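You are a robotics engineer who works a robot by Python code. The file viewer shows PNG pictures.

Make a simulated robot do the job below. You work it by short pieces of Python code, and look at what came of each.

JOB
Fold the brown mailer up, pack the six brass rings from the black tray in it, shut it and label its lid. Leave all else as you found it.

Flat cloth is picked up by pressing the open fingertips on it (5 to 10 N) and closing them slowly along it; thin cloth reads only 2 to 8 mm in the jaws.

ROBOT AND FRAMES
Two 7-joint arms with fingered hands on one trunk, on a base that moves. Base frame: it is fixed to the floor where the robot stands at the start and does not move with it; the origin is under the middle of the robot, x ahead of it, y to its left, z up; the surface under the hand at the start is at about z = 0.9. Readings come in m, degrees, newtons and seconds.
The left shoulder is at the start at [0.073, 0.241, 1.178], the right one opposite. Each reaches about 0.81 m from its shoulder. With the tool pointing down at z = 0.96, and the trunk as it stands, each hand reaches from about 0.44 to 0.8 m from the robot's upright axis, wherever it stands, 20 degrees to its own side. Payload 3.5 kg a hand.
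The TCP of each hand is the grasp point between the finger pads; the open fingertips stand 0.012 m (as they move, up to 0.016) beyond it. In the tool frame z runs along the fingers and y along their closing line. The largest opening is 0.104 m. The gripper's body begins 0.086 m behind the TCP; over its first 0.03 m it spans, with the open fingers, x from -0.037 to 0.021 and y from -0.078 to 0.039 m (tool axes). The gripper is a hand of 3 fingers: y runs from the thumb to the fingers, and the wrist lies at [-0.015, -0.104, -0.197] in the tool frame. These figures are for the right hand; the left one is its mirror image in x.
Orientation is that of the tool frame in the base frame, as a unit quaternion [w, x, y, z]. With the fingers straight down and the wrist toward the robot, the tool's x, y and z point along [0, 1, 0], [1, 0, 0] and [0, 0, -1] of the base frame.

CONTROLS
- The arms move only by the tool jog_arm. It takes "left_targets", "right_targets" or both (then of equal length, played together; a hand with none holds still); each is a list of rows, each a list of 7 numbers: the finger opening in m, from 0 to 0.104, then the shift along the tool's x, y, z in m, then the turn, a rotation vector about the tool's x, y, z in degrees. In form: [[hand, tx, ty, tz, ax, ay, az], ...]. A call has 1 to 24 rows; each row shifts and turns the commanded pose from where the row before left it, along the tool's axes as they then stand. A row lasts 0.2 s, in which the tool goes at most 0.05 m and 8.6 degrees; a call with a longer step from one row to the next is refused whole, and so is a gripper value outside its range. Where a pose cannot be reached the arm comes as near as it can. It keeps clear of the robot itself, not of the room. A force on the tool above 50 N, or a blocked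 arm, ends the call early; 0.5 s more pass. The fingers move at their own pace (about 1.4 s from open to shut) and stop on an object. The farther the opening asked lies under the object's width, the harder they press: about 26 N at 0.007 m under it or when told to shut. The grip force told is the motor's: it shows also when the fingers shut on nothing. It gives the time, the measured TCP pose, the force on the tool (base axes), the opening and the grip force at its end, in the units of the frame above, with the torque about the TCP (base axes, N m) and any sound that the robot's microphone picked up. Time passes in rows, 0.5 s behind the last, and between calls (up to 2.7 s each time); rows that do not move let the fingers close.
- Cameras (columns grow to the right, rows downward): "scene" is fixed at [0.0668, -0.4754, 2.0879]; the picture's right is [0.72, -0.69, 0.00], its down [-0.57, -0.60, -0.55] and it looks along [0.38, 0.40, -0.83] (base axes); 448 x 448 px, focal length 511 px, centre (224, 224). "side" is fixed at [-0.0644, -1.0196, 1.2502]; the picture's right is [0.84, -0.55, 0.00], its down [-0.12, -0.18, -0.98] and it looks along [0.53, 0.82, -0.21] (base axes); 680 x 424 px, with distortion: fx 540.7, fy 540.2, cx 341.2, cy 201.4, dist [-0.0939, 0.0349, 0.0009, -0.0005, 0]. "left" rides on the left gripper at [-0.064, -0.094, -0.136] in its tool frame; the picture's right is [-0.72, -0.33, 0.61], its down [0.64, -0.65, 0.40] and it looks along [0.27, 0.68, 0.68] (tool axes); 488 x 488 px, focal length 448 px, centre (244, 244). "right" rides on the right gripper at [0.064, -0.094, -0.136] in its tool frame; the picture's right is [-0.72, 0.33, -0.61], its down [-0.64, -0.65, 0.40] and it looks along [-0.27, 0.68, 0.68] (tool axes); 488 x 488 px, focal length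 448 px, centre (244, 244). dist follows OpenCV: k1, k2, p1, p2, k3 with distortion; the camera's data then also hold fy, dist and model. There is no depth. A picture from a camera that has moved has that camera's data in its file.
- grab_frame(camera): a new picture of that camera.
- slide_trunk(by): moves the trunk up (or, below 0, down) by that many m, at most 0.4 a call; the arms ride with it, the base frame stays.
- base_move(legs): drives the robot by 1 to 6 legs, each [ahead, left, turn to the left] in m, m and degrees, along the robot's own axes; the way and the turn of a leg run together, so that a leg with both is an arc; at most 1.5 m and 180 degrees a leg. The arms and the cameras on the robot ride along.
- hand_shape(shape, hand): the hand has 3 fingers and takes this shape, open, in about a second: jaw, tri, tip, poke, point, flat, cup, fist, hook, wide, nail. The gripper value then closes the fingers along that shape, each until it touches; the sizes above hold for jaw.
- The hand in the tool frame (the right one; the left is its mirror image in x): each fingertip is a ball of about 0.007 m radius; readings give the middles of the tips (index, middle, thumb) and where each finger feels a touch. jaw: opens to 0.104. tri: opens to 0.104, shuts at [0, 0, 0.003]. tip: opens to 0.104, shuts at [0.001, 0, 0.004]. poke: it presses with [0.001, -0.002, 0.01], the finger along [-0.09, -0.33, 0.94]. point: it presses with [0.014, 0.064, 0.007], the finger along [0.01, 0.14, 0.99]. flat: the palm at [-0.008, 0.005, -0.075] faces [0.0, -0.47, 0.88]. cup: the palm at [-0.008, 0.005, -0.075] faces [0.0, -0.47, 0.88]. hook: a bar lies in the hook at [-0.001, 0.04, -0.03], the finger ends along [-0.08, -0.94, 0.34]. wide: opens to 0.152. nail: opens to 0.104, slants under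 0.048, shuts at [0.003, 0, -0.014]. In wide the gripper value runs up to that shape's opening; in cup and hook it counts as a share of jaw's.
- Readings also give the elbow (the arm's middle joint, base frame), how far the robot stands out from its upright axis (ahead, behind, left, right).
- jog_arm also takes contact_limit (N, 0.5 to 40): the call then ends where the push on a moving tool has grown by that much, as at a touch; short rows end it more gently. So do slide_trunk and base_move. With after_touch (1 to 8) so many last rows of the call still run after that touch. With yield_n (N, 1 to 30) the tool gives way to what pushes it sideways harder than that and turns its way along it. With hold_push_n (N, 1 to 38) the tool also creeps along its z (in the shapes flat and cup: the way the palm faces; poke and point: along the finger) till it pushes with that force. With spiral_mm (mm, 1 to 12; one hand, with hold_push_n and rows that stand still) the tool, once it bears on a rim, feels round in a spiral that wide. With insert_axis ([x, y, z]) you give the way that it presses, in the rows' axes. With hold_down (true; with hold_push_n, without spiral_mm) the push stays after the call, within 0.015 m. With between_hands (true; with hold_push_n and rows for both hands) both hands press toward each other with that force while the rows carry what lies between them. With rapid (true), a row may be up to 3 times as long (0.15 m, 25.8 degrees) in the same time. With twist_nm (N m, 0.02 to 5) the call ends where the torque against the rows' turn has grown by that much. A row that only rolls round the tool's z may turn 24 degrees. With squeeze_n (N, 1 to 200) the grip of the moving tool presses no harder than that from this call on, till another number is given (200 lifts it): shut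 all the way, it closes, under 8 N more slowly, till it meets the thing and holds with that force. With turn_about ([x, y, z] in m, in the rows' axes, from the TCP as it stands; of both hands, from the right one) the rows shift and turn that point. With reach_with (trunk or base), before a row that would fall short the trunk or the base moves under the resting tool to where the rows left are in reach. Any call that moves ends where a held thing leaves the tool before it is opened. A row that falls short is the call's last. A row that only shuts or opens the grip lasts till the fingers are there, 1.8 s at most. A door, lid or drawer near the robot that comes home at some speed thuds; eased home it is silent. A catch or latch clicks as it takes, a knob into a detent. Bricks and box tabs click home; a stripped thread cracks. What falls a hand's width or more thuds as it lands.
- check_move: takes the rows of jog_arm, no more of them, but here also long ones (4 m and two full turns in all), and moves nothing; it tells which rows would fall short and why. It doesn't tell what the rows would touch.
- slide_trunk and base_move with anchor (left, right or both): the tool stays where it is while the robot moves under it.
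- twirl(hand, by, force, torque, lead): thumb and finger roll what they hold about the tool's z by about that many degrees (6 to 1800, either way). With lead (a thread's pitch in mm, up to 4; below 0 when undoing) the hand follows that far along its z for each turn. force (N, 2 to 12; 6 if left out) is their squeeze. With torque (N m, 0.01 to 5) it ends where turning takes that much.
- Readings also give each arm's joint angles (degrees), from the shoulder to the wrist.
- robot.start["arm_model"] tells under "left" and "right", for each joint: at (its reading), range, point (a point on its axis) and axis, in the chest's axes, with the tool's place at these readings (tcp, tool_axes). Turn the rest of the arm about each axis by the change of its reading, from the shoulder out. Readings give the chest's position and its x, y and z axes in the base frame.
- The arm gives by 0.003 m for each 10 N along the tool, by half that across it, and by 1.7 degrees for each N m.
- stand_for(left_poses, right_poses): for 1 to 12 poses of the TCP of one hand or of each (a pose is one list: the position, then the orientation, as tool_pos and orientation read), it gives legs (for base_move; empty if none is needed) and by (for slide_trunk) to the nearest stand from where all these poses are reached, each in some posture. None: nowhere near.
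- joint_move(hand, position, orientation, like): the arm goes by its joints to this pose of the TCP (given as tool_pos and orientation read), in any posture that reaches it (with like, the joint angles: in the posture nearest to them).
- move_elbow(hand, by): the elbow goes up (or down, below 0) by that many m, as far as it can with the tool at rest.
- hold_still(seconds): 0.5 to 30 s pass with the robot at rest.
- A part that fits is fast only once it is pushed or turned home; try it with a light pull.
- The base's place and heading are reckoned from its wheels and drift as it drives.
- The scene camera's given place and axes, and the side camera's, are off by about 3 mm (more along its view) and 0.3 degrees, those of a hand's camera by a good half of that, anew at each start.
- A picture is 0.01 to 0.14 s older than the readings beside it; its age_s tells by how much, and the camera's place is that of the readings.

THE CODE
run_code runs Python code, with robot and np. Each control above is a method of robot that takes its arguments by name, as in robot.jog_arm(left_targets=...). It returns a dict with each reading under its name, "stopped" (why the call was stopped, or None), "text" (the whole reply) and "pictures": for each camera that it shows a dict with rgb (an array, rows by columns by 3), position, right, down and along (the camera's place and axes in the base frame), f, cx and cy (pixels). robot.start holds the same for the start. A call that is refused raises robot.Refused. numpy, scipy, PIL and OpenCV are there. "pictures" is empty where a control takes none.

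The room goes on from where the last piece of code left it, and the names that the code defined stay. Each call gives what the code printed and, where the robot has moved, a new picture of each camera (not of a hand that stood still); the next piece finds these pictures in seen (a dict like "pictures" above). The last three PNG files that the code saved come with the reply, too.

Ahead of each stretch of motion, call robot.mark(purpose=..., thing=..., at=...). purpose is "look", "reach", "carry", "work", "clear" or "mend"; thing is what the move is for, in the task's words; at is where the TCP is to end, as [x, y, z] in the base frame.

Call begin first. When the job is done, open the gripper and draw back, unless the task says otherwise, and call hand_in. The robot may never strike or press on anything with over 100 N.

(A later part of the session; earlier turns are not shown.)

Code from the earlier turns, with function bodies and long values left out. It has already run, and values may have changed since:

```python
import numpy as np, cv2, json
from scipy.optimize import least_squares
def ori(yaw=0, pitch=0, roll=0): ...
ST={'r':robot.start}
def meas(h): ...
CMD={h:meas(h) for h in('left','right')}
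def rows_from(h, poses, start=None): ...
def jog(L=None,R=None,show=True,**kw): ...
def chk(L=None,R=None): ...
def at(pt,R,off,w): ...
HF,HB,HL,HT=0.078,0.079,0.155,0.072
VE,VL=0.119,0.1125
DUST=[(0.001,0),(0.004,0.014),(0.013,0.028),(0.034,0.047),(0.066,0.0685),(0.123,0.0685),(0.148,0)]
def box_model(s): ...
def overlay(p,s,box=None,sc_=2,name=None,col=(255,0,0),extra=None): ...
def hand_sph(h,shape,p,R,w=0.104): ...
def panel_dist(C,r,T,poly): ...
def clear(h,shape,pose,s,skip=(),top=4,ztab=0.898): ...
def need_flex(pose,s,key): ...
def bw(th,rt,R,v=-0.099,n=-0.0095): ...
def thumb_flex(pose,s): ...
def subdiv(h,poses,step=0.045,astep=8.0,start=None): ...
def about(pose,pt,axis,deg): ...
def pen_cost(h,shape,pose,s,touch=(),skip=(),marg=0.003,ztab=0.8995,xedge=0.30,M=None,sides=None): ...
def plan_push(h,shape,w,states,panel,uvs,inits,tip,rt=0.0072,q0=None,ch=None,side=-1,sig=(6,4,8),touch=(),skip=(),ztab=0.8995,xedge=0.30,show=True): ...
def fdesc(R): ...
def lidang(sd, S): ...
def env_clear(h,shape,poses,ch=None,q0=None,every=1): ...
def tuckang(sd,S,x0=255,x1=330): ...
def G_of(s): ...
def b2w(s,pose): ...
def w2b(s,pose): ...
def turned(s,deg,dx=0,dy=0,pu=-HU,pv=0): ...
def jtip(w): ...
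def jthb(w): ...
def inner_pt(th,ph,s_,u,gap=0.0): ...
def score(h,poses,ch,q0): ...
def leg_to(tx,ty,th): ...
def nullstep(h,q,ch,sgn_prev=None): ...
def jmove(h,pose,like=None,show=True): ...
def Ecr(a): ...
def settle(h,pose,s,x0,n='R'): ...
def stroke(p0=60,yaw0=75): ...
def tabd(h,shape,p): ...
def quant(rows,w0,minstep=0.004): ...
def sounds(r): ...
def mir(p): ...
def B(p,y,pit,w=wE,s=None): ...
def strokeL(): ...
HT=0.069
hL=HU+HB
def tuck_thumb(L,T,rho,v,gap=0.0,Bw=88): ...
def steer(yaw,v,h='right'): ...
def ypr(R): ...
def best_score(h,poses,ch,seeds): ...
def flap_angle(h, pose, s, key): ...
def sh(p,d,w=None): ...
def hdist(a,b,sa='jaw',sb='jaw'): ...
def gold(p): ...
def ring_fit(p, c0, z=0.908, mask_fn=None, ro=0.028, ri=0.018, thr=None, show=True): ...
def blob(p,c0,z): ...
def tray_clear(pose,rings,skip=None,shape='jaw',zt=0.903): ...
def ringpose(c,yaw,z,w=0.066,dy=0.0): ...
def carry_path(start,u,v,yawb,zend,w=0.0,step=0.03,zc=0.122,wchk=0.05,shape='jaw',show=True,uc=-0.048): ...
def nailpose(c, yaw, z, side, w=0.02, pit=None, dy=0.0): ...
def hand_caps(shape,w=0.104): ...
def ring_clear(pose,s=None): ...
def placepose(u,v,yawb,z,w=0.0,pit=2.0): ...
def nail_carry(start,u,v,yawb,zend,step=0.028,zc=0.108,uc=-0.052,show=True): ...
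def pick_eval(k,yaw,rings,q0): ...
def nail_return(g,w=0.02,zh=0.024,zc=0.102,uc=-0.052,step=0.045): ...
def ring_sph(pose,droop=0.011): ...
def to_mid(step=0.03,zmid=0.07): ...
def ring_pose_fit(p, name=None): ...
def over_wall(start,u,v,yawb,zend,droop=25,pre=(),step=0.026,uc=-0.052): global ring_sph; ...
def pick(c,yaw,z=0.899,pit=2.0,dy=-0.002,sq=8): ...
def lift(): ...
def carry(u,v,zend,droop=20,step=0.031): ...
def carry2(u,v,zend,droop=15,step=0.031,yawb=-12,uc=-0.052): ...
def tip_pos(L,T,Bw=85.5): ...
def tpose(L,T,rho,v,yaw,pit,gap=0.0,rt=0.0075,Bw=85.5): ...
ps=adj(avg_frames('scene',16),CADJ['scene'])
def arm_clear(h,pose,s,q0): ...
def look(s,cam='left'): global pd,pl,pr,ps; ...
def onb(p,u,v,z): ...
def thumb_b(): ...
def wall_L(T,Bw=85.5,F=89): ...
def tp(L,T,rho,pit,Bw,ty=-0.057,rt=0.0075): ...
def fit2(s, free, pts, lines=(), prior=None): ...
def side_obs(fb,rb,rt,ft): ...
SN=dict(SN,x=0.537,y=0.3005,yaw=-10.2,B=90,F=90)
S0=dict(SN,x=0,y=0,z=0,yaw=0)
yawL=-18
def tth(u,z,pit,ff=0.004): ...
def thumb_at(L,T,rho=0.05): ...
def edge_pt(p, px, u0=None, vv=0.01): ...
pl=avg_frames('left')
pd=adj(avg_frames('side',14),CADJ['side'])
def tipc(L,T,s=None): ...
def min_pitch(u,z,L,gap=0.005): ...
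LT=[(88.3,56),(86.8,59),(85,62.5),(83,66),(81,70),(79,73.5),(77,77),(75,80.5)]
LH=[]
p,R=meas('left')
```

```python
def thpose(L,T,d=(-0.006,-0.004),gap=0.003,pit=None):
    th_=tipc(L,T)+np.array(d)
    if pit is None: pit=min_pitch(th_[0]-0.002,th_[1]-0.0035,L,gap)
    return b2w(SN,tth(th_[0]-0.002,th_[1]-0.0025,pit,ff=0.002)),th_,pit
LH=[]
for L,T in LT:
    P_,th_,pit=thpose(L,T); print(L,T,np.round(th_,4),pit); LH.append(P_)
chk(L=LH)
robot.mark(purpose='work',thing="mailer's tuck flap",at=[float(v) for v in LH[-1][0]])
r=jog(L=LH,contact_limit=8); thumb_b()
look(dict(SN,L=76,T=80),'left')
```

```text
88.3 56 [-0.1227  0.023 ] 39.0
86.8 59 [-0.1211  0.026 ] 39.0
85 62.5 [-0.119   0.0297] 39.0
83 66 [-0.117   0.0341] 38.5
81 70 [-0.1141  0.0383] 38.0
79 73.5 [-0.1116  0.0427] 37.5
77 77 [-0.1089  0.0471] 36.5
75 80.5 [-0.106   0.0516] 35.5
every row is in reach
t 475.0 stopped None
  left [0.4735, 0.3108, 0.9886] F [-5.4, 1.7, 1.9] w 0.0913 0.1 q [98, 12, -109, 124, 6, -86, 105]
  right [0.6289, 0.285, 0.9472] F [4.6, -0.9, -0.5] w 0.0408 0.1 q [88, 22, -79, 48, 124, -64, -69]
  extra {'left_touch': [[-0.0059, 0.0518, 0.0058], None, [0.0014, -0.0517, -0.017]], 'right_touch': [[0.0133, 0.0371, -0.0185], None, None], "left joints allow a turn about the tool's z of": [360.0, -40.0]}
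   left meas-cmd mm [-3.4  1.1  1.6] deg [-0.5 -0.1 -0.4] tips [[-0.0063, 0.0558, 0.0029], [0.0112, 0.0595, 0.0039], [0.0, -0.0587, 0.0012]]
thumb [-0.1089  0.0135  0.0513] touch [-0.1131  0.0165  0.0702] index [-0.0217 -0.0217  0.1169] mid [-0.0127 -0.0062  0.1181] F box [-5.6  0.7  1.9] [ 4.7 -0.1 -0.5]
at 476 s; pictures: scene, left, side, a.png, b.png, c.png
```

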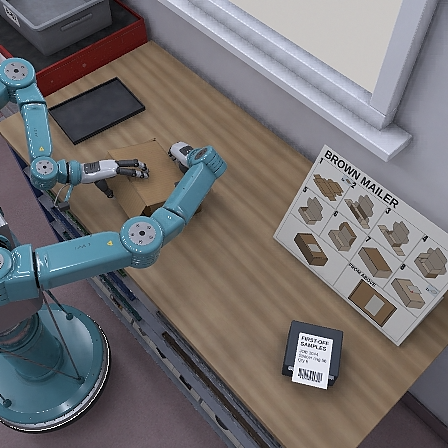

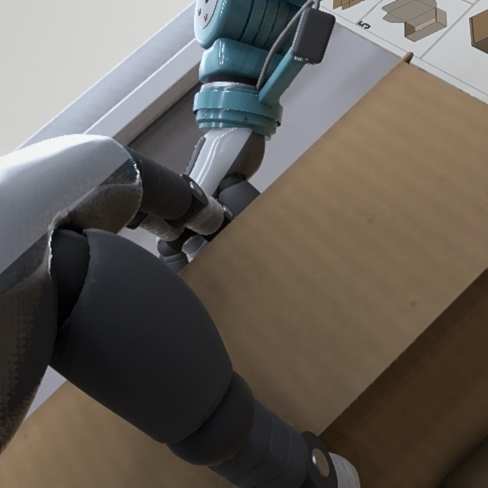

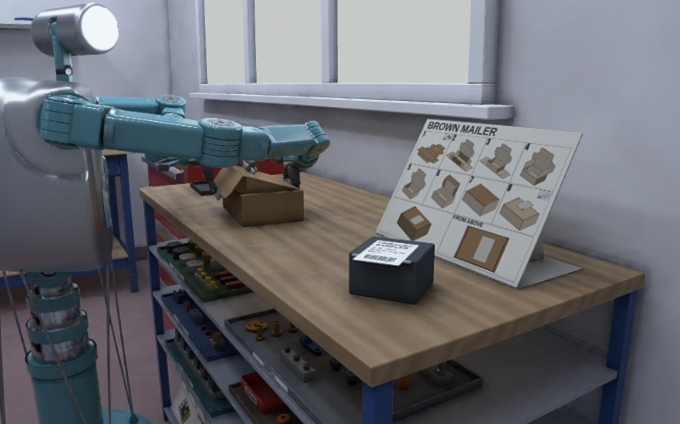

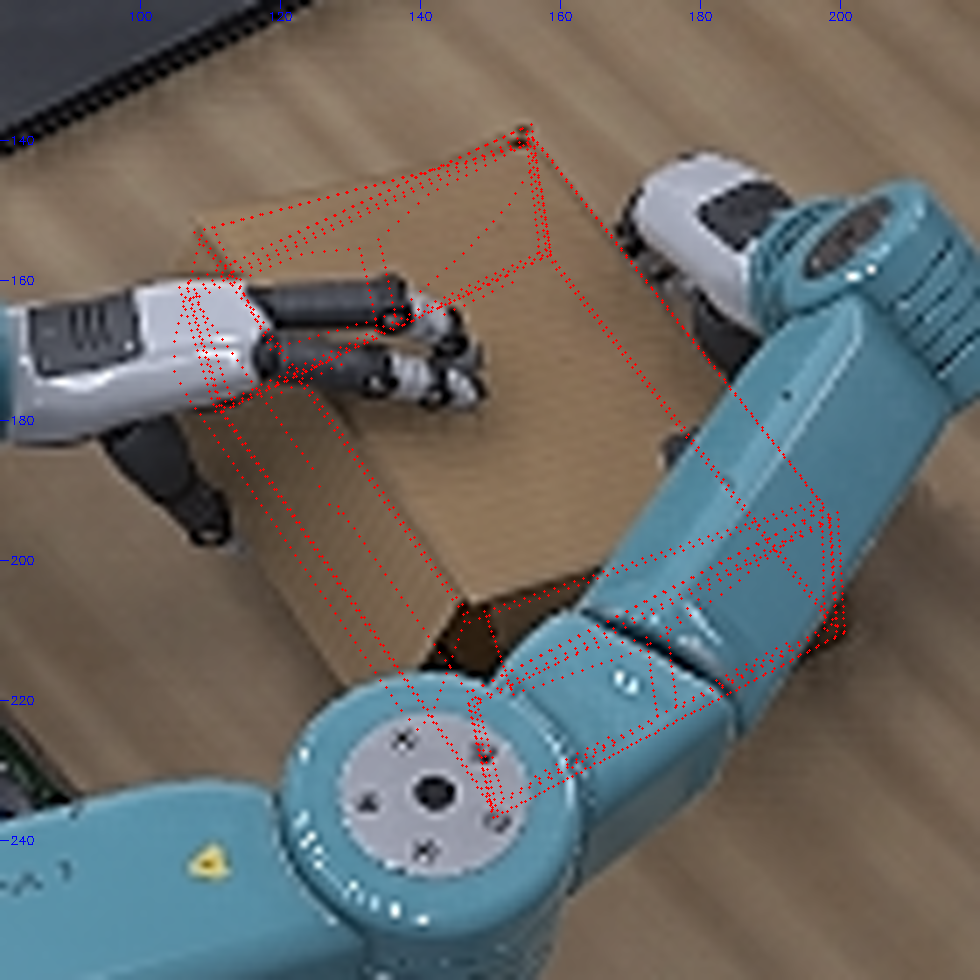

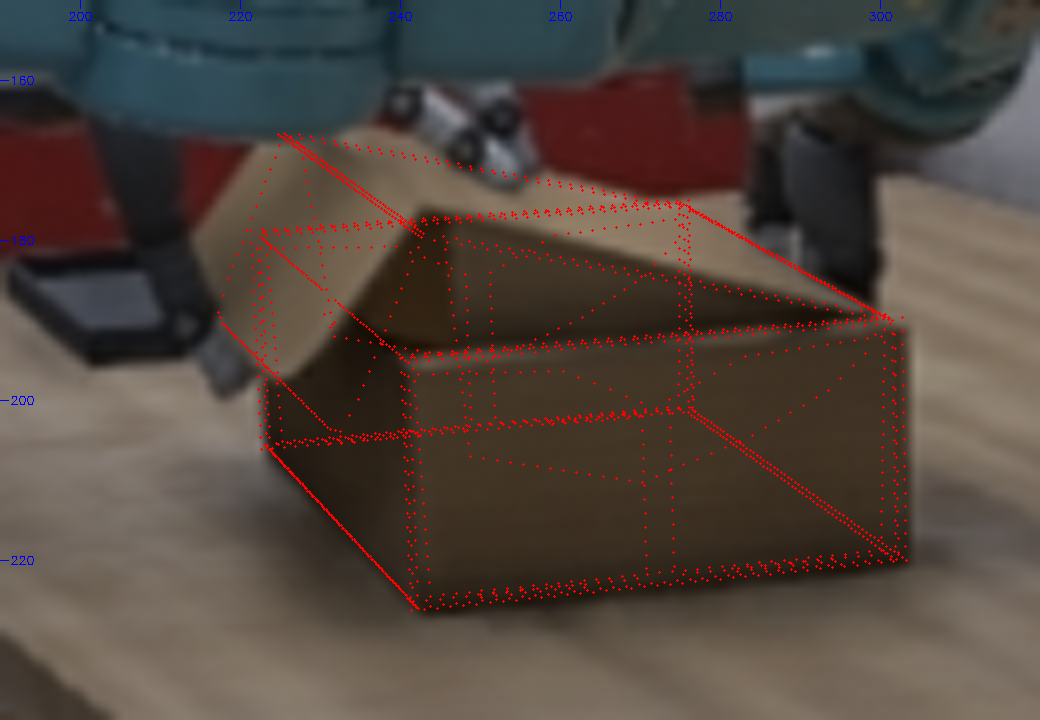

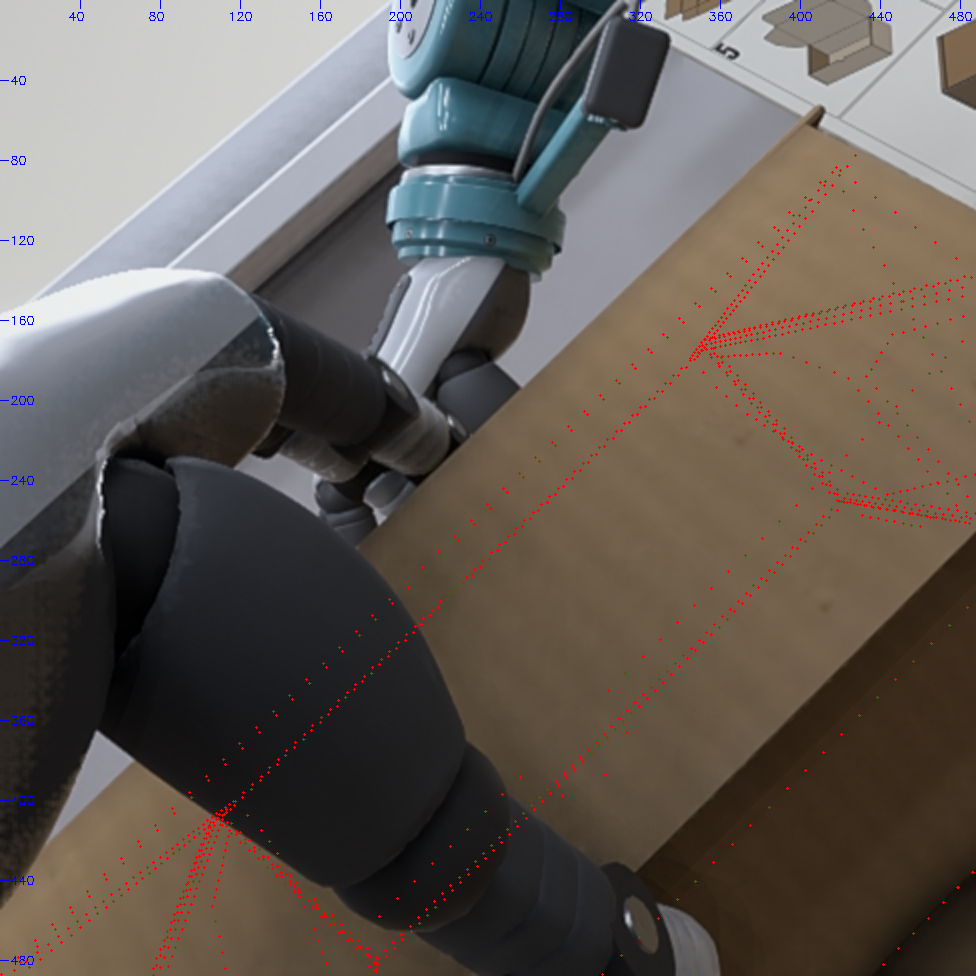

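```python
t_=hL+HL
pts=[(pd,'L',(t_,-VL,-0.0025),242.3,176.0),(pl,'L',(t_,-VL,-0.0025),410,54),(ps,'L',(t_,-VL,-0.0025),146.5,205.5)]
lines=[(pl,'T',(t_+HT,-0.09,-0.0025),(t_+HT,0.09,-0.0025),488,266),(pl,'T',(t_+HT,-0.09,-0.0025),(t_+HT,0.09,-0.0025),318,435),(pl,'T',(t_,-0.09,-0.0025),(t_,0.09,-0.0025),180,273),(pl,'T',(t_,-0.09,-0.0025),(t_,0.09,-0.0025),300,163)]
s1=fit2(dict(SN,L=73,T=70),['L','T','B'],pts,lines,prior={'B':(90,2)})
print(tipc(s1['L'],s1['T'],dict(S0,B=s1['B'])))
overlay(pd,s1,(190,150,320,240),8,'b.png'); overlay(pl,s1,None,2,'c.png')
pose=w2b(SN,(*meas('left'),0.104))
print(clear('left','jaw',pose,dict(S0,L=s1['L'],T=s1['T'],B=s1['B']),top=6,ztab=-0.003))
C,r_,n=hand_sph('left','jaw',pose[0],pose[1],0.104)
for c_,rr,nn in zip(C,r_,n):
    if c_[2]<0.14 : print(nn,np.round(c_,4),round(rr,4))
```

```text
{'L': 70.392, 'T': 68.3156, 'B': 92.2325} res [ 0.3 -0.7 -0.4  0.2 -0.   0.8  0.2 -0.1 -1.   0.5  1.1]
[-0.116   0.0712]
[(-3, 'T', 'th2'), (2, 'L', 'i3'), (20, 'F', 'th3'), (49, 'floor', 'th3'), (82, 'dR', 'i3'), (88, 'dL', 'palm')]
i2 [-0.0272 -0.0194  0.1386] 0.008
i2 [-0.0241 -0.0205  0.1346] 0.008
i3 [-0.0241 -0.0205  0.1346] 0.007
i3 [-0.0227 -0.021   0.1304] 0.007
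i3 [-0.0213 -0.0214  0.1263] 0.007
i3 [-0.0199 -0.0219  0.1221] 0.007
i3 [-0.0185 -0.0224  0.1179] 0.007
m2 [-0.0219 -0.0032  0.1385] 0.008
m2 [-0.0187 -0.0043  0.1345] 0.008
m3 [-0.0187 -0.0043  0.1345] 0.007
m3 [-0.0173 -0.0048  0.1303] 0.007
m3 [-0.0159 -0.0053  0.1261] 0.007
m3 [-0.0145 -0.0058  0.122 ] 0.007
m3 [-0.0131 -0.0063  0.1178] 0.007
th1 [-0.1446  0.0203  0.1345] 0.015
th1 [-0.1429  0.0211  0.1246] 0.015
th1 [-0.1412  0.0219  0.1147] 0.015
th1 [-0.1395  0.0226  0.1048] 0.015
th1 [-0.1378  0.0234  0.0949] 0.015
th2 [-0.1378  0.0234  0.0949] 0.0098
th2 [-0.1341  0.0221  0.0881] 0.0098
th2 [-0.1304  0.0208  0.0814] 0.0098
th2 [-0.1267  0.0195  0.0747] 0.0098
th2 [-0.123   0.0183  0.068 ] 0.0098
th3 [-0.123   0.0183  0.068 ] 0.0085
th3 [-0.1195  0.0171  0.0632] 0.0085
th3 [-0.1159  0.0159  0.0585] 0.0085
th3 [-0.1124  0.0146  0.0538] 0.0085
th3 [-0.1089  0.0134  0.0491] 0.0085
at 476 s; pictures: b.png, c.png
```

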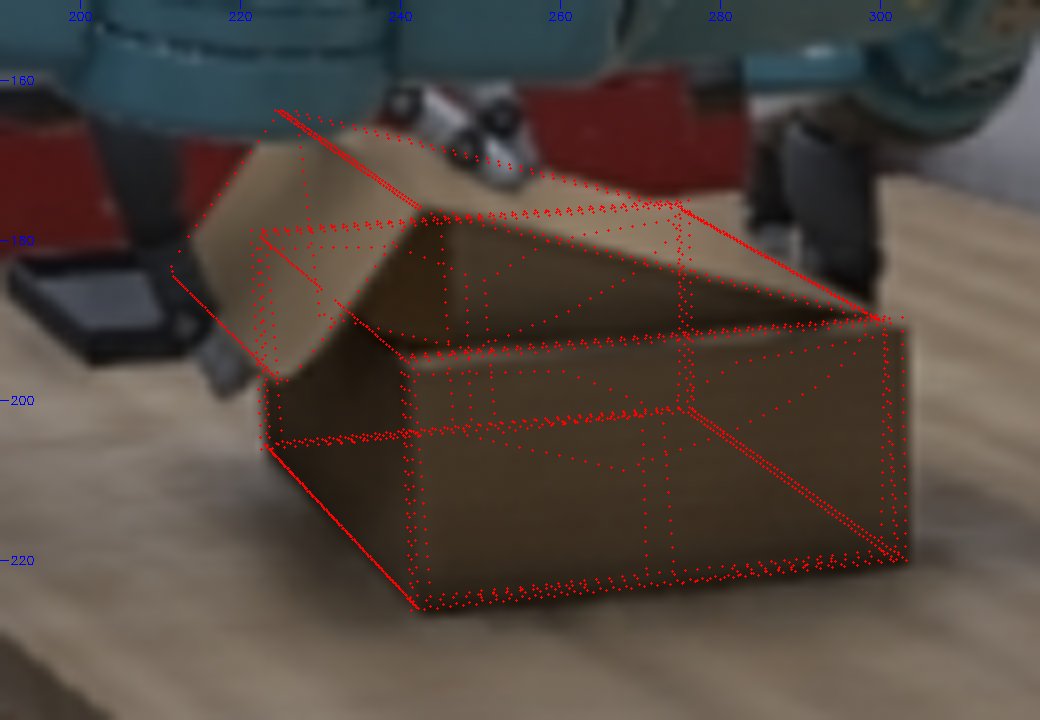

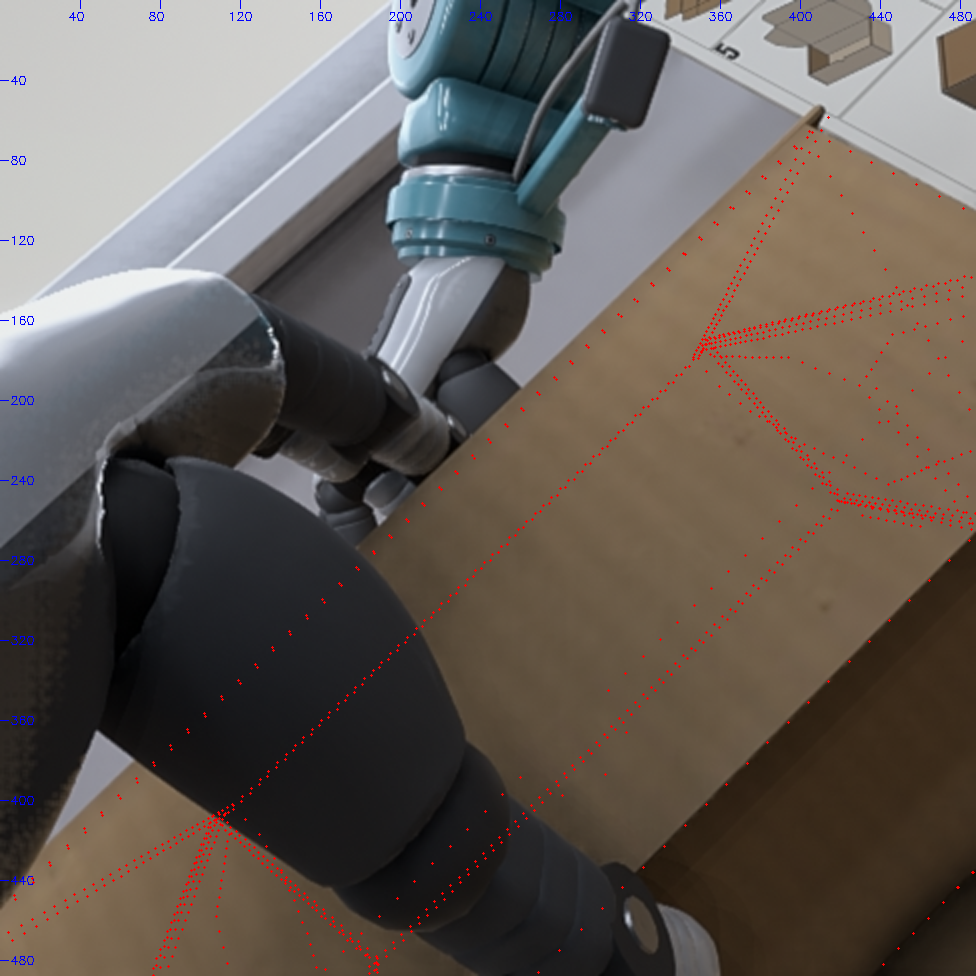

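```python
print(DUST)
from scipy.optimize import brentq
pm,Rm=meas('left'); pb,Rb,_=w2b(SN,(pm,Rm,0)); pc,Rc,_=w2b(SN,(*CMD['left'][:2],0))
e_tool=np.array([0.0014,-0.0517,-0.017]); e_box=pb+Rb@e_tool
SB=dict(S0,B=91.5)
# L,T for which the model edge equals the touch point
so=least_squares(lambda x:(tipc(x[0],x[1],SB)-e_box[[0,2]])*1e3,[71,69]); print('L,T',so.x,e_box, ypr(Rb))
def dists(pose,L,T,S=SB):
    C,r_,n=hand_sph('left','jaw',pose[0],pose[1],0.104); M=box_model(dict(S,L=L,T=T)); n=np.array(n); out={}
    fing=np.array([x[0] in 'im' for x in n]); thb=np.array([x.startswith('th') for x in n])
    out['Lf']=panel_dist(C[fing],r_[fing],*M['L'])[0].min(); out['Lo']=panel_dist(C[~fing],r_[~fing],*M['L'])[0].min()
    out['T']=panel_dist(C[thb],r_[thb],*M['T'])[0].min(); out['F']=panel_dist(C,r_,*M['F'])[0].min()
    return out
d0=dists((pb,Rb),*so.x); print(d0)
def pin(L,T,dL):
    e=tipc(L,T,SB); f=lambda pit: at((e[0],e_box[1],e[1]),ori(yawL,pit),e_tool,0.104)
    pit=brentq(lambda p:dists(f(p),L,T)['Lf']-dL,-20,50) if False else None
    for p in np.arange(45,-25,-0.1):
        if dists(f(p),L,T)['Lf']<=dL: return f(p),p
for L,T in[tuple(so.x),(69,75),(66,80),(63,85),(60,90),(58,95),(56,100),(55,105),(55,108)]:
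    P_,pit=pin(L,T,d0['Lf']); d=dists(P_,L,T)
    ax=(SB['B']+L+T-180); nrm=37-(35.5-pit)
    print(round(L,1),round(T,1),'edge',np.round(tipc(L,T,SB),4),'pit',round(pit,1),'axis elev',round(ax,1),'normal elev',round(nrm,1),{k:round(v*1e3,1) for k,v in d.items()},'thumb',np.round((P_[0]+P_[1]@[0,-0.059,0.002])[[0,2]],4))
```

```text
[(0.001, 0), (0.004, 0.014), (0.013, 0.028), (0.034, 0.047), (0.066, 0.0685), (0.123, 0.0685), (0.148, 0)]
L,T [71.0022 70.2597] [-0.1131  0.0165  0.0702] [-18.1  35.8  -0.5]
{'Lf': np.float64(0.0012187317712474349), 'Lo': np.float64(0.03175172258317349), 'T': np.float64(-0.00019912218285271402), 'F': np.float64(0.019676084770403328)}
71.0 70.3 edge [-0.1131  0.0702] pit 35.7 axis elev 52.8 normal elev 37.2 {'Lf': np.float64(1.1), 'Lo': np.float64(31.8), 'T': np.float64(-0.2), 'F': np.float64(19.6)} thumb [-0.1087  0.0505]
69 75 edge [-0.1088  0.0733] pit 35.2 axis elev 55.5 normal elev 36.7 {'Lf': np.float64(1.2), 'Lo': np.float64(28.4), 'T': np.float64(-0.1), 'F': np.float64(15.5)} thumb [-0.1045  0.0536]
66 80 edge [-0.1039  0.0795] pit 33.4 axis elev 57.5 normal elev 34.9 {'Lf': np.float64(1.1), 'Lo': np.float64(24.7), 'T': np.float64(-0.1), 'F': np.float64(11.2)} thumb [-0.1002  0.0596]
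63 85 edge [-0.0986  0.0856] pit 31.4 axis elev 59.5 normal elev 32.9 {'Lf': np.float64(1.2), 'Lo': np.float64(21.2), 'T': np.float64(0.0), 'F': np.float64(6.6)} thumb [-0.0955  0.0656]
60 90 edge [-0.0928  0.0916] pit 28.9 axis elev 61.5 normal elev 30.4 {'Lf': np.float64(1.1), 'Lo': np.float64(17.9), 'T': np.float64(0.1), 'F': np.float64(1.7)} thumb [-0.0906  0.0715]
58 95 edge [-0.087   0.0947] pit 27.0 axis elev 64.5 normal elev 28.5 {'Lf': np.float64(1.1), 'Lo': np.float64(15.1), 'T': np.float64(0.1), 'F': np.float64(-3.5)} thumb [-0.0854  0.0744]
56 100 edge [-0.0809  0.0977] pit 24.7 axis elev 67.5 normal elev 26.2 {'Lf': np.float64(1.2), 'Lo': np.float64(12.5), 'T': np.float64(0.2), 'F': np.float64(-8.7)} thumb [-0.08    0.0774]
55 105 edge [-0.0749  0.0982] pit 22.9 axis elev 71.5 normal elev 24.4 {'Lf': np.float64(1.1), 'Lo': np.float64(10.5), 'T': np.float64(0.2), 'F': np.float64(-5.5)} thumb [-0.0747  0.0779]
55 108 edge [-0.0715  0.0971] pit 22.2 axis elev 74.5 normal elev 23.7 {'Lf': np.float64(1.1), 'Lo': np.float64(9.5), 'T': np.float64(0.2), 'F': np.float64(-3.2)} thumb [-0.0715  0.0768]
at 476 s; pictures: none, as the robot has not moved
```

```python
err=pb-pc; print('tracking',np.round(err,4))
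PIN=[]
for L,T in[(69,73.5),(66.5,77.5),(64,81.5),(61.5,85.5),(59,89),(56.5,92.5),(54.5,96),(53,99.5),(52.5,103)]:
    P_,pit=pin(L,T,d0['Lf']+0.0005); d=dists(P_,L,T); PIN.append(P_)
    print(L,T,'edge',np.round(tipc(L,T,SB),4),'pit',round(pit,1),'axis-normal',round(SB['B']+L+T-180-(37-(35.5-pit)),1),{k:round(v*1e3,1) for k,v in d.items()},'thumb',np.round((P_[0]+P_[1]@[0,-0.059,0.002])[[0,2]],4))
tt=np.array([0,-0.0587,0.0012])
def slide(u,z,L,dL=d0['Lf'],v=0.0135):
    f=lambda pit: at((u,v,z),ori(yawL,pit),tt,0.104)
    for p in np.arange(45,-25,-0.1):
        if dists(f(p),L,100)['Lf']<=dL: break
    P_=f(p)
    for T in np.arange(125,60,-0.2):
        if dists(P_,L,T)['T']<=0: break
    return P_,p,T
print()
for u,z,L in[(-0.0775,0.087,54),(-0.0785,0.088,57),(-0.0785,0.088,60),(-0.078,0.088,63),(-0.078,0.088,66),(-0.079,0.088,69),(-0.083,0.088,72),(-0.09,0.088,75)]:
    P_,p,T=slide(u,z,L); d=dists(P_,L,T)
    print(u,z,L,'pit',round(p,1),'T',round(T,1),'edge',np.round(tipc(L,T,SB),4),{k:round(v*1e3,1) for k,v in d.items()},'finger',np.round((P_[0]+P_[1]@[0,0.059,0.003]),3))
LH=[b2w(SN,(P_[0]-err,P_[1]@(Rb.T@Rc),0.104)) for P_ in PIN]
chk(L=LH)
```

```text
tracking [-0.0035  0.0005  0.0016]
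69 73.5 edge [-0.1102  0.0744] pit 35.1 axis-normal 17.4 {'Lf': np.float64(1.6), 'Lo': np.float64(29.9), 'T': np.float64(-0.2), 'F': np.float64(16.9)} thumb [-0.106   0.0546]
66.5 77.5 edge [-0.1064  0.0796] pit 33.8 axis-normal 20.2 {'Lf': np.float64(1.7), 'Lo': np.float64(27.1), 'T': np.float64(-0.1), 'F': np.float64(13.6)} thumb [-0.1025  0.0598]
64 81.5 edge [-0.1022  0.0848] pit 32.2 axis-normal 23.3 {'Lf': np.float64(1.6), 'Lo': np.float64(24.1), 'T': np.float64(-0.0), 'F': np.float64(10.0)} thumb [-0.0989  0.0648]
61.5 85.5 edge [-0.0978  0.0899] pit 30.4 axis-normal 26.6 {'Lf': np.float64(1.6), 'Lo': np.float64(21.3), 'T': np.float64(0.0), 'F': np.float64(6.2)} thumb [-0.0951  0.0698]
59 89 edge [-0.0936  0.0952] pit 28.4 axis-normal 29.6 {'Lf': np.float64(1.7), 'Lo': np.float64(19.0), 'T': np.float64(0.1), 'F': np.float64(2.6)} thumb [-0.0915  0.075 ]
56.5 92.5 edge [-0.0891  0.1004] pit 26.1 axis-normal 32.9 {'Lf': np.float64(1.6), 'Lo': np.float64(16.8), 'T': np.float64(0.1), 'F': np.float64(-0.8)} thumb [-0.0878  0.0801]
54.5 96 edge [-0.0846  0.1041] pit 24.1 axis-normal 36.4 {'Lf': np.float64(1.6), 'Lo': np.float64(14.7), 'T': np.float64(0.1), 'F': np.float64(-2.2)} thumb [-0.084   0.0837]
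53 99.5 edge [-0.0801  0.1063] pit 22.4 axis-normal 40.1 {'Lf': np.float64(1.6), 'Lo': np.float64(12.8), 'T': np.float64(0.2), 'F': np.float64(-1.8)} thumb [-0.0801  0.0859]
52.5 103 edge [-0.0761  0.1058] pit 21.4 axis-normal 44.1 {'Lf': np.float64(1.7), 'Lo': np.float64(11.7), 'T': np.float64(0.2), 'F': np.float64(-1.9)} thumb [-0.0764  0.0854]

-0.0775 0.087 54 pit 19.6 T 104.6 edge [-0.075   0.1011] {'Lf': np.float64(1.2), 'Lo': np.float64(14.9), 'T': np.float64(-0.0), 'F': np.float64(-1.5)} finger [ 0.029 -0.021  0.125]
-0.0785 0.088 57 pit 16.8 T 107.4 edge [-0.0727  0.0921] {'Lf': np.float64(1.2), 'Lo': np.float64(18.7), 'T': np.float64(-0.2), 'F': np.float64(-0.6)} finger [ 0.029 -0.021  0.12 ]
-0.0785 0.088 60 pit 14.6 T 109.2 edge [-0.0712  0.0838] {'Lf': np.float64(1.2), 'Lo': np.float64(13.0), 'T': np.float64(-0.2), 'F': np.float64(-0.6)} finger [ 0.03  -0.022  0.116]
-0.078 0.088 63 pit 12.5 T 109.0 edge [-0.0715  0.076 ] {'Lf': np.float64(1.1), 'Lo': np.float64(8.1), 'T': np.float64(-0.1), 'F': np.float64(-0.5)} finger [ 0.032 -0.022  0.112]
-0.078 0.088 66 pit 10.8 T 108.6 edge [-0.0717  0.0683] {'Lf': np.float64(1.2), 'Lo': np.float64(5.1), 'T': np.float64(-0.1), 'F': np.float64(-0.5)} finger [ 0.032 -0.022  0.108]
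-0.079 0.088 69 pit 9.4 T 107.4 edge [-0.0725  0.0606] {'Lf': np.float64(1.1), 'Lo': np.float64(4.9), 'T': np.float64(-0.1), 'F': np.float64(-0.5)} finger [ 0.032 -0.022  0.105]
-0.083 0.088 72 pit 8.5 T 101.6 edge [-0.0783  0.0531] {'Lf': np.float64(1.1), 'Lo': np.float64(7.0), 'T': np.float64(-0.1), 'F': np.float64(0.5)} finger [ 0.028 -0.023  0.104]
-0.09 0.088 75 pit 7.8 T 88.2 edge [-0.0927  0.0477] {'Lf': np.float64(1.0), 'Lo': np.float64(11.1), 'T': np.float64(-0.0), 'F': np.float64(5.0)} finger [ 0.021 -0.023  0.102]
every row is in reach
at 478 s; pictures: scene, side
```

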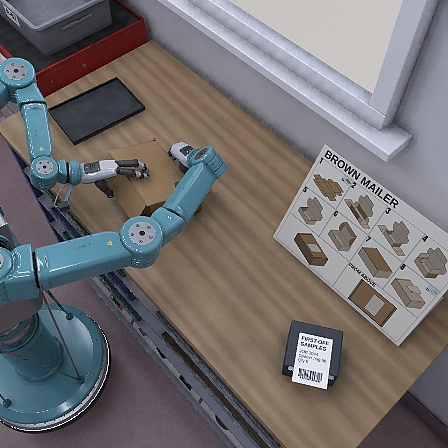

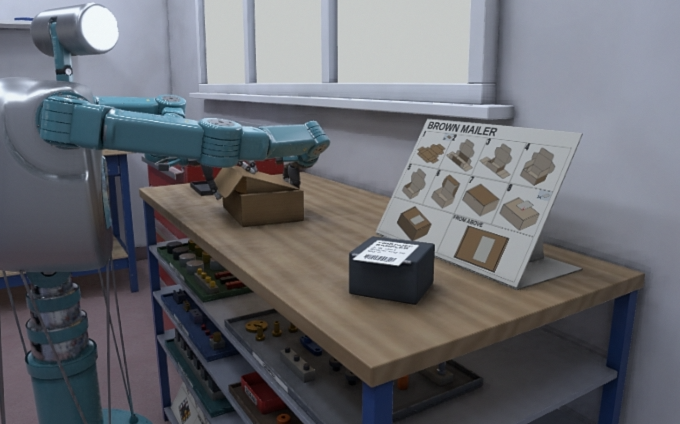

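```python
PIN=[]
for L,T in[(69,73.5),(66.5,77.5),(63.7,81.5),(61,85.5),(58,89),(55.3,92.5),(53.2,96),(51.8,99.5),(51.5,102)]:
    P_,pit=pin(L,T,d0['Lf']+0.0005); PIN.append(P_)
def tocmd(P_): return b2w(SN,(P_[0]-err,P_[1]@(Rb.T@Rc),0.104))
LH=[tocmd(P_) for P_ in PIN]
robot.mark(purpose='work',thing="mailer's tuck flap",at=[float(v) for v in LH[-1][0]])
r=jog(L=LH,contact_limit=8); thumb_b()
look(dict(SN,B=91.5,L=51.5,T=102),'left')
```

```text
t 481.0 stopped None
  left [0.5112, 0.3022, 1.0168] F [-3.4, 0.4, 6.2] w 0.0923 0.0 q [105, 12, -99, 112, 32, -74, 91]
  right [0.6311, 0.2861, 0.9474] F [6.9, 0.7, 0.3] w 0.0401 0.1 q [87, 22, -79, 48, 124, -64, -69]
  extra {'left_touch': [[-0.0073, 0.0497, 0.0057], None, [-0.0002, -0.0521, -0.0143]], 'right_touch': [[0.0132, 0.0362, -0.0208], None, [0.0084, -0.0397, -0.0434]], "left joints allow a turn about the tool's z of": [50.0, -110.0]}
   left meas-cmd mm [-3.9 -0.1  5. ] deg [-1. -1.  0.] tips [[-0.0055, 0.0536, 0.0044], [0.0112, 0.0595, 0.0039], [-0.0012, -0.0582, 0.001]]
   (cmd reset to measured)
thumb [-0.0772  0.0123  0.0923] touch [-0.0769  0.0133  0.1088] index [ 0.0216 -0.0238  0.1306] mid [ 0.0317 -0.0095  0.1332] F box [-3.4 -0.2  6.2] [6.7 1.9 0.3]
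at 482 s; pictures: scene, left, side, a.png, b.png, c.png
```

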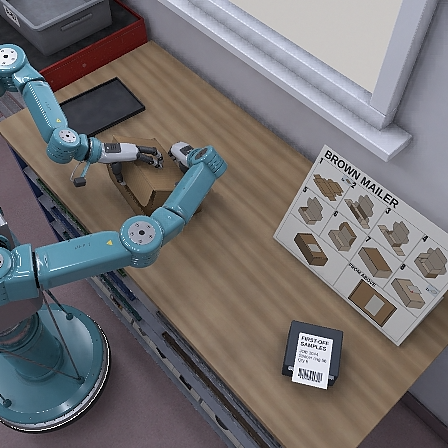

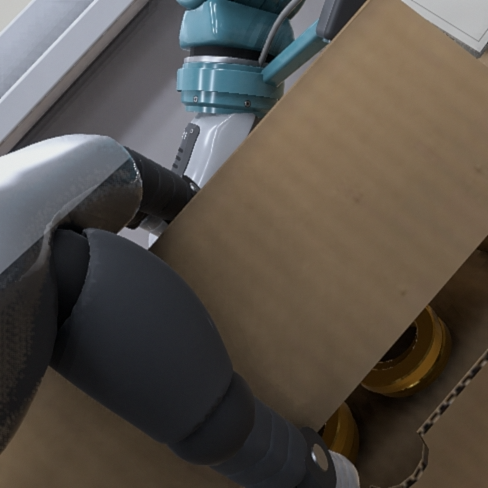

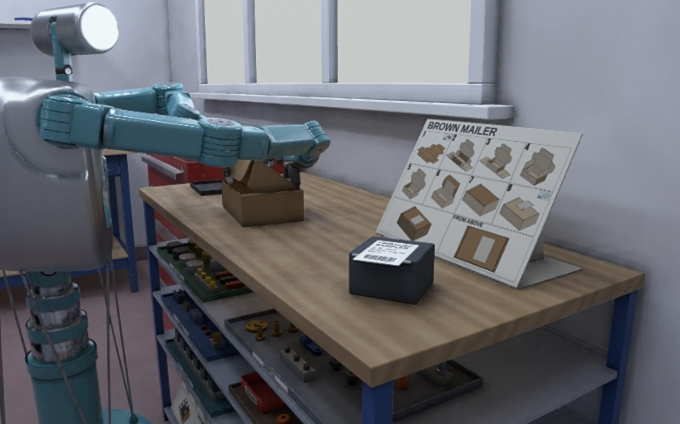

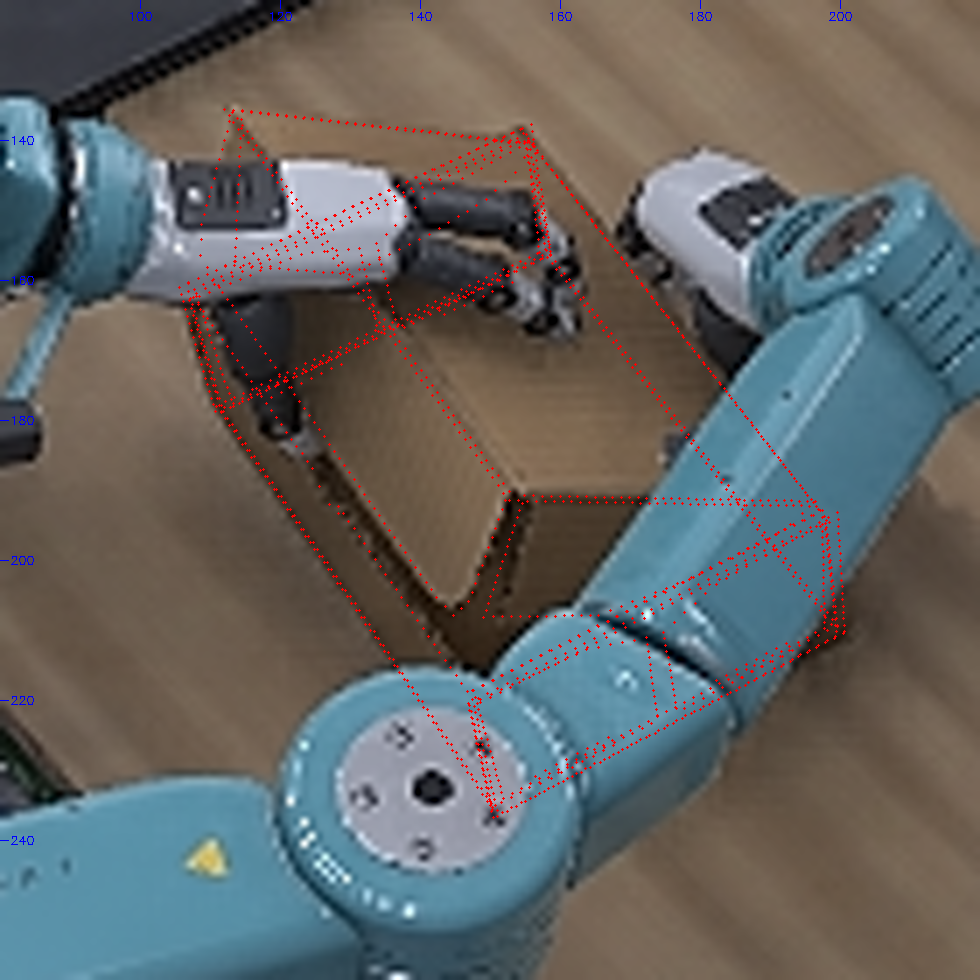

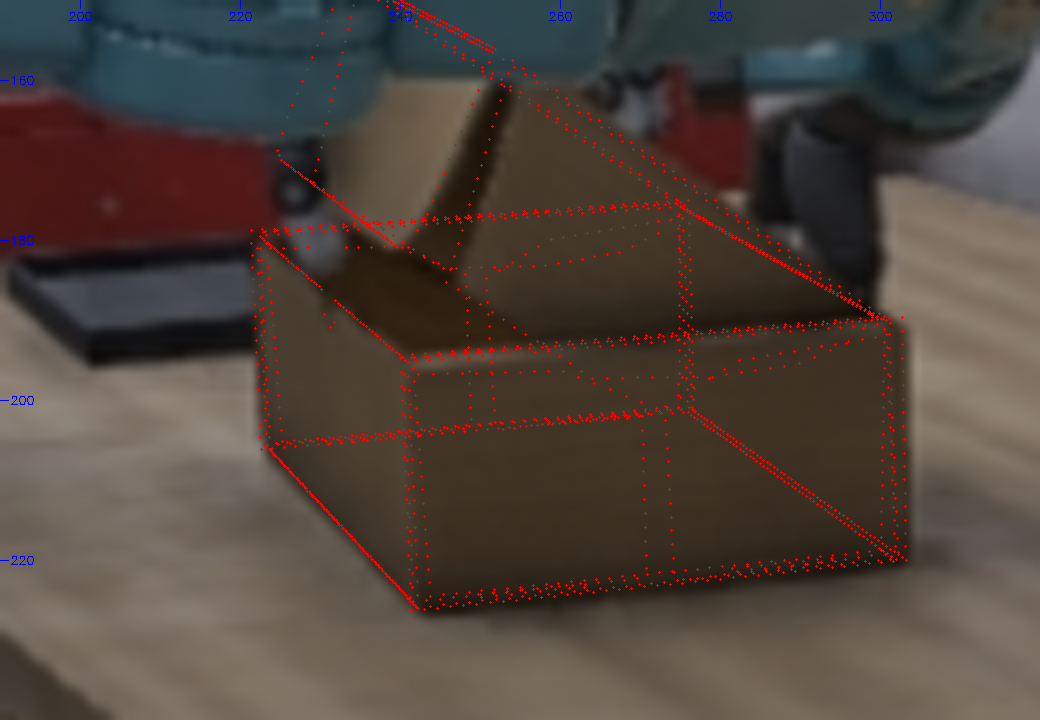

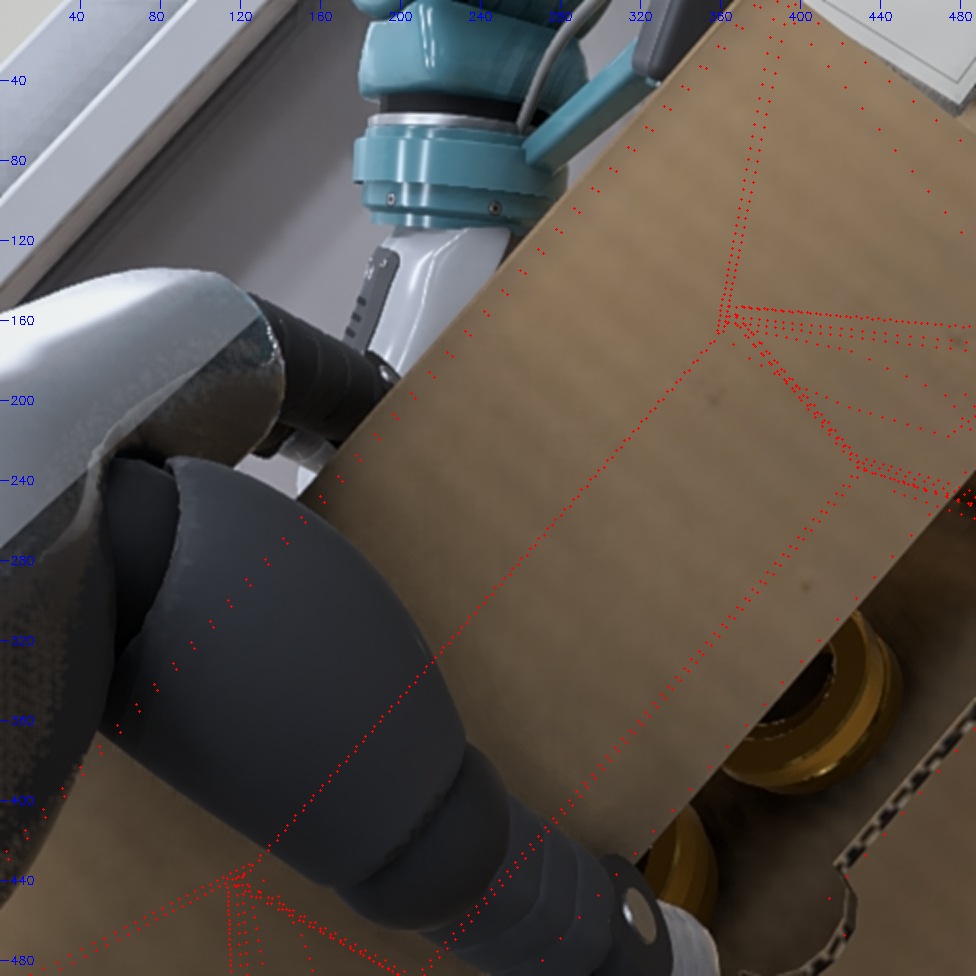

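```python
CMD['left']=(np.array(LH[-1][0]),LH[-1][1])
err=np.array([-0.0037,0.0,0.0035])
e_tool=np.array([-0.0002,-0.0521,-0.0143]); e_box[1]=0.0133
SL=[]
for L,T in[(51,105),(51,108)]:
    P_,pit=pin(L,T,d0['Lf']); SL.append(P_); print(L,T,round(pit,1),np.round(P_[0]+P_[1]@tt,4),{k:round(v*1e3,1) for k,v in dists(P_,L,T).items()})
for u,z,L in[(-0.0715,0.089,53),(-0.0735,0.0885,55),(-0.075,0.088,57),(-0.0765,0.088,59.5),(-0.077,0.088,62),(-0.077,0.088,64.5),(-0.0775,0.088,67)]:
    P_,p,T=slide(u,z,L,v=0.0123); SL.append(P_); print(u,z,L,'pit',round(p,1),'T',round(T,1),'edge',np.round(tipc(L,T,SB),4),{k:round(v*1e3,1) for k,v in dists(P_,L,T).items()})
LH=[tocmd(P_) for P_ in SL]
print(np.round(np.array(rows_from('left',LH)),4))
chk(L=LH)
```

```text
51 105 17.7 [-0.0745  0.014   0.092 ] {'Lf': np.float64(1.2), 'Lo': np.float64(12.4), 'T': np.float64(-0.5), 'F': np.float64(4.1)}
51 108 17.0 [-0.0714  0.014   0.0907] {'Lf': np.float64(1.1), 'Lo': np.float64(11.6), 'T': np.float64(-0.5), 'F': np.float64(4.2)}
-0.0715 0.089 53 pit 16.5 T 110.4 edge [-0.0679  0.1014] {'Lf': np.float64(1.2), 'Lo': np.float64(15.2), 'T': np.float64(-0.2), 'F': np.float64(2.8)}
-0.0735 0.0885 55 pit 16.1 T 110.6 edge [-0.0684  0.0963] {'Lf': np.float64(1.2), 'Lo': np.float64(14.8), 'T': np.float64(-0.1), 'F': np.float64(1.3)}
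-0.075 0.088 57 pit 15.5 T 110.8 edge [-0.0688  0.0911] {'Lf': np.float64(1.1), 'Lo': np.float64(13.7), 'T': np.float64(-0.2), 'F': np.float64(0.2)}
-0.0765 0.088 59.5 pit 14.3 T 111.0 edge [-0.069   0.0847] {'Lf': np.float64(1.2), 'Lo': np.float64(11.1), 'T': np.float64(-0.1), 'F': np.float64(-0.3)}
-0.077 0.088 62 pit 12.8 T 110.0 edge [-0.0703  0.0785] {'Lf': np.float64(1.1), 'Lo': np.float64(8.1), 'T': np.float64(-0.2), 'F': np.float64(-0.4)}
-0.077 0.088 64.5 pit 11.4 T 109.8 edge [-0.0705  0.072 ] {'Lf': np.float64(1.2), 'Lo': np.float64(5.6), 'T': np.float64(-0.1), 'F': np.float64(-0.4)}
-0.0775 0.088 67 pit 10.1 T 109.2 edge [-0.0708  0.0656] {'Lf': np.float64(1.1), 'Lo': np.float64(3.6), 'T': np.float64(-0.1), 'F': np.float64(-0.4)}
[[ 0.104   0.0001  0.0029  0.0035  2.9999  0.0045  0.0295]
 [ 0.104   0.001   0.0025  0.0029  0.7     0.001   0.0069]
 [ 0.104  -0.0017 -0.0001  0.0022  0.5     0.0007  0.0049]
 [ 0.104  -0.0006 -0.002   0.0004  0.4     0.0006  0.0039]
 [ 0.104  -0.0005 -0.0015  0.0007  0.6     0.0009  0.0059]
 [ 0.104  -0.0005 -0.0014  0.0009  1.1999  0.0018  0.0118]
 [ 0.104  -0.0002 -0.0004  0.0014  1.4999  0.0022  0.0147]
 [ 0.104  -0.      0.      0.0014  1.3999  0.0021  0.0138]
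 [ 0.104  -0.0002 -0.0004  0.0012  1.2999  0.0019  0.0128]]
every row is in reach
at 484 s; pictures: scene, side
```

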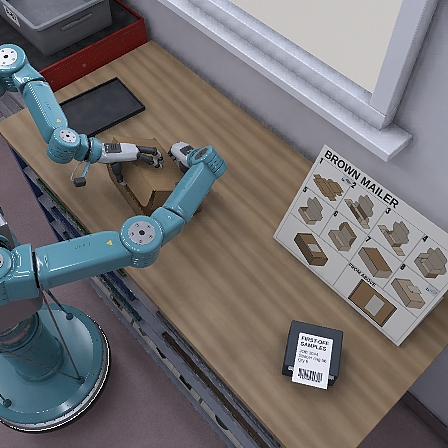

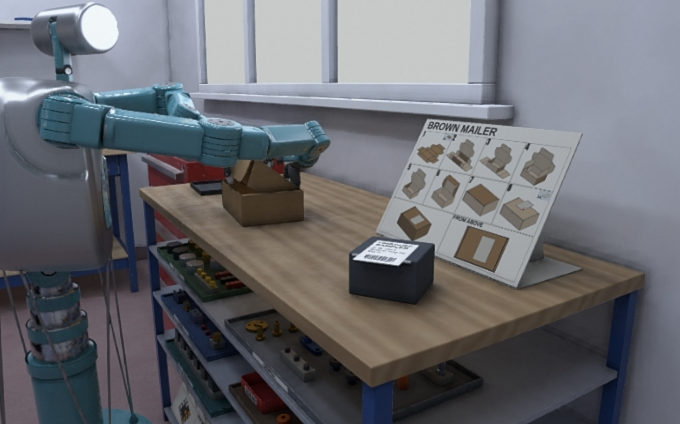

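```python
robot.mark(purpose='work',thing="mailer's tuck flap",at=[float(v) for v in LH[-1][0]])
r=jog(L=LH,contact_limit=16); thumb_b()
look(dict(SN,B=91.5,L=66,T=109),'left')
```

```text
t 486.6 stopped None
  left [0.5144, 0.2991, 1.0018] F [-4.0, 3.9, 7.2] w 0.091 0.0 q [105, 10, -97, 103, 47, -70, 82]
  right [0.6285, 0.2861, 0.949] F [4.1, -0.7, -0.6] w 0.0405 0.1 q [87, 22, -79, 48, 124, -64, -69]
  extra {'left_touch': [[-0.0053, 0.0469, 0.0089], None, [0.0017, -0.0505, 0.002]], 'right_touch': [[0.014, 0.0356, -0.0201], None, [0.0095, -0.0404, -0.0417]], "left joints allow a turn about the tool's z of": [130.0, -90.0]}
   left meas-cmd mm [-2.9  0.6  3.8] deg [-0.6 -0.6  0.2] tips [[-0.0063, 0.0485, 0.004], [0.0112, 0.0595, 0.0039], [0.0001, -0.0564, 0.0011]]
thumb [-0.0746  0.0115  0.0883] touch [-0.0684  0.0112  0.0885] index [ 0.0222 -0.0261  0.1048] mid [ 0.0378 -0.0127  0.107 ] F box [-4.6  3.1  7.2] [ 4.2  0.  -0.6]
at 488 s; pictures: scene, left, side, a.png, b.png, c.png
```

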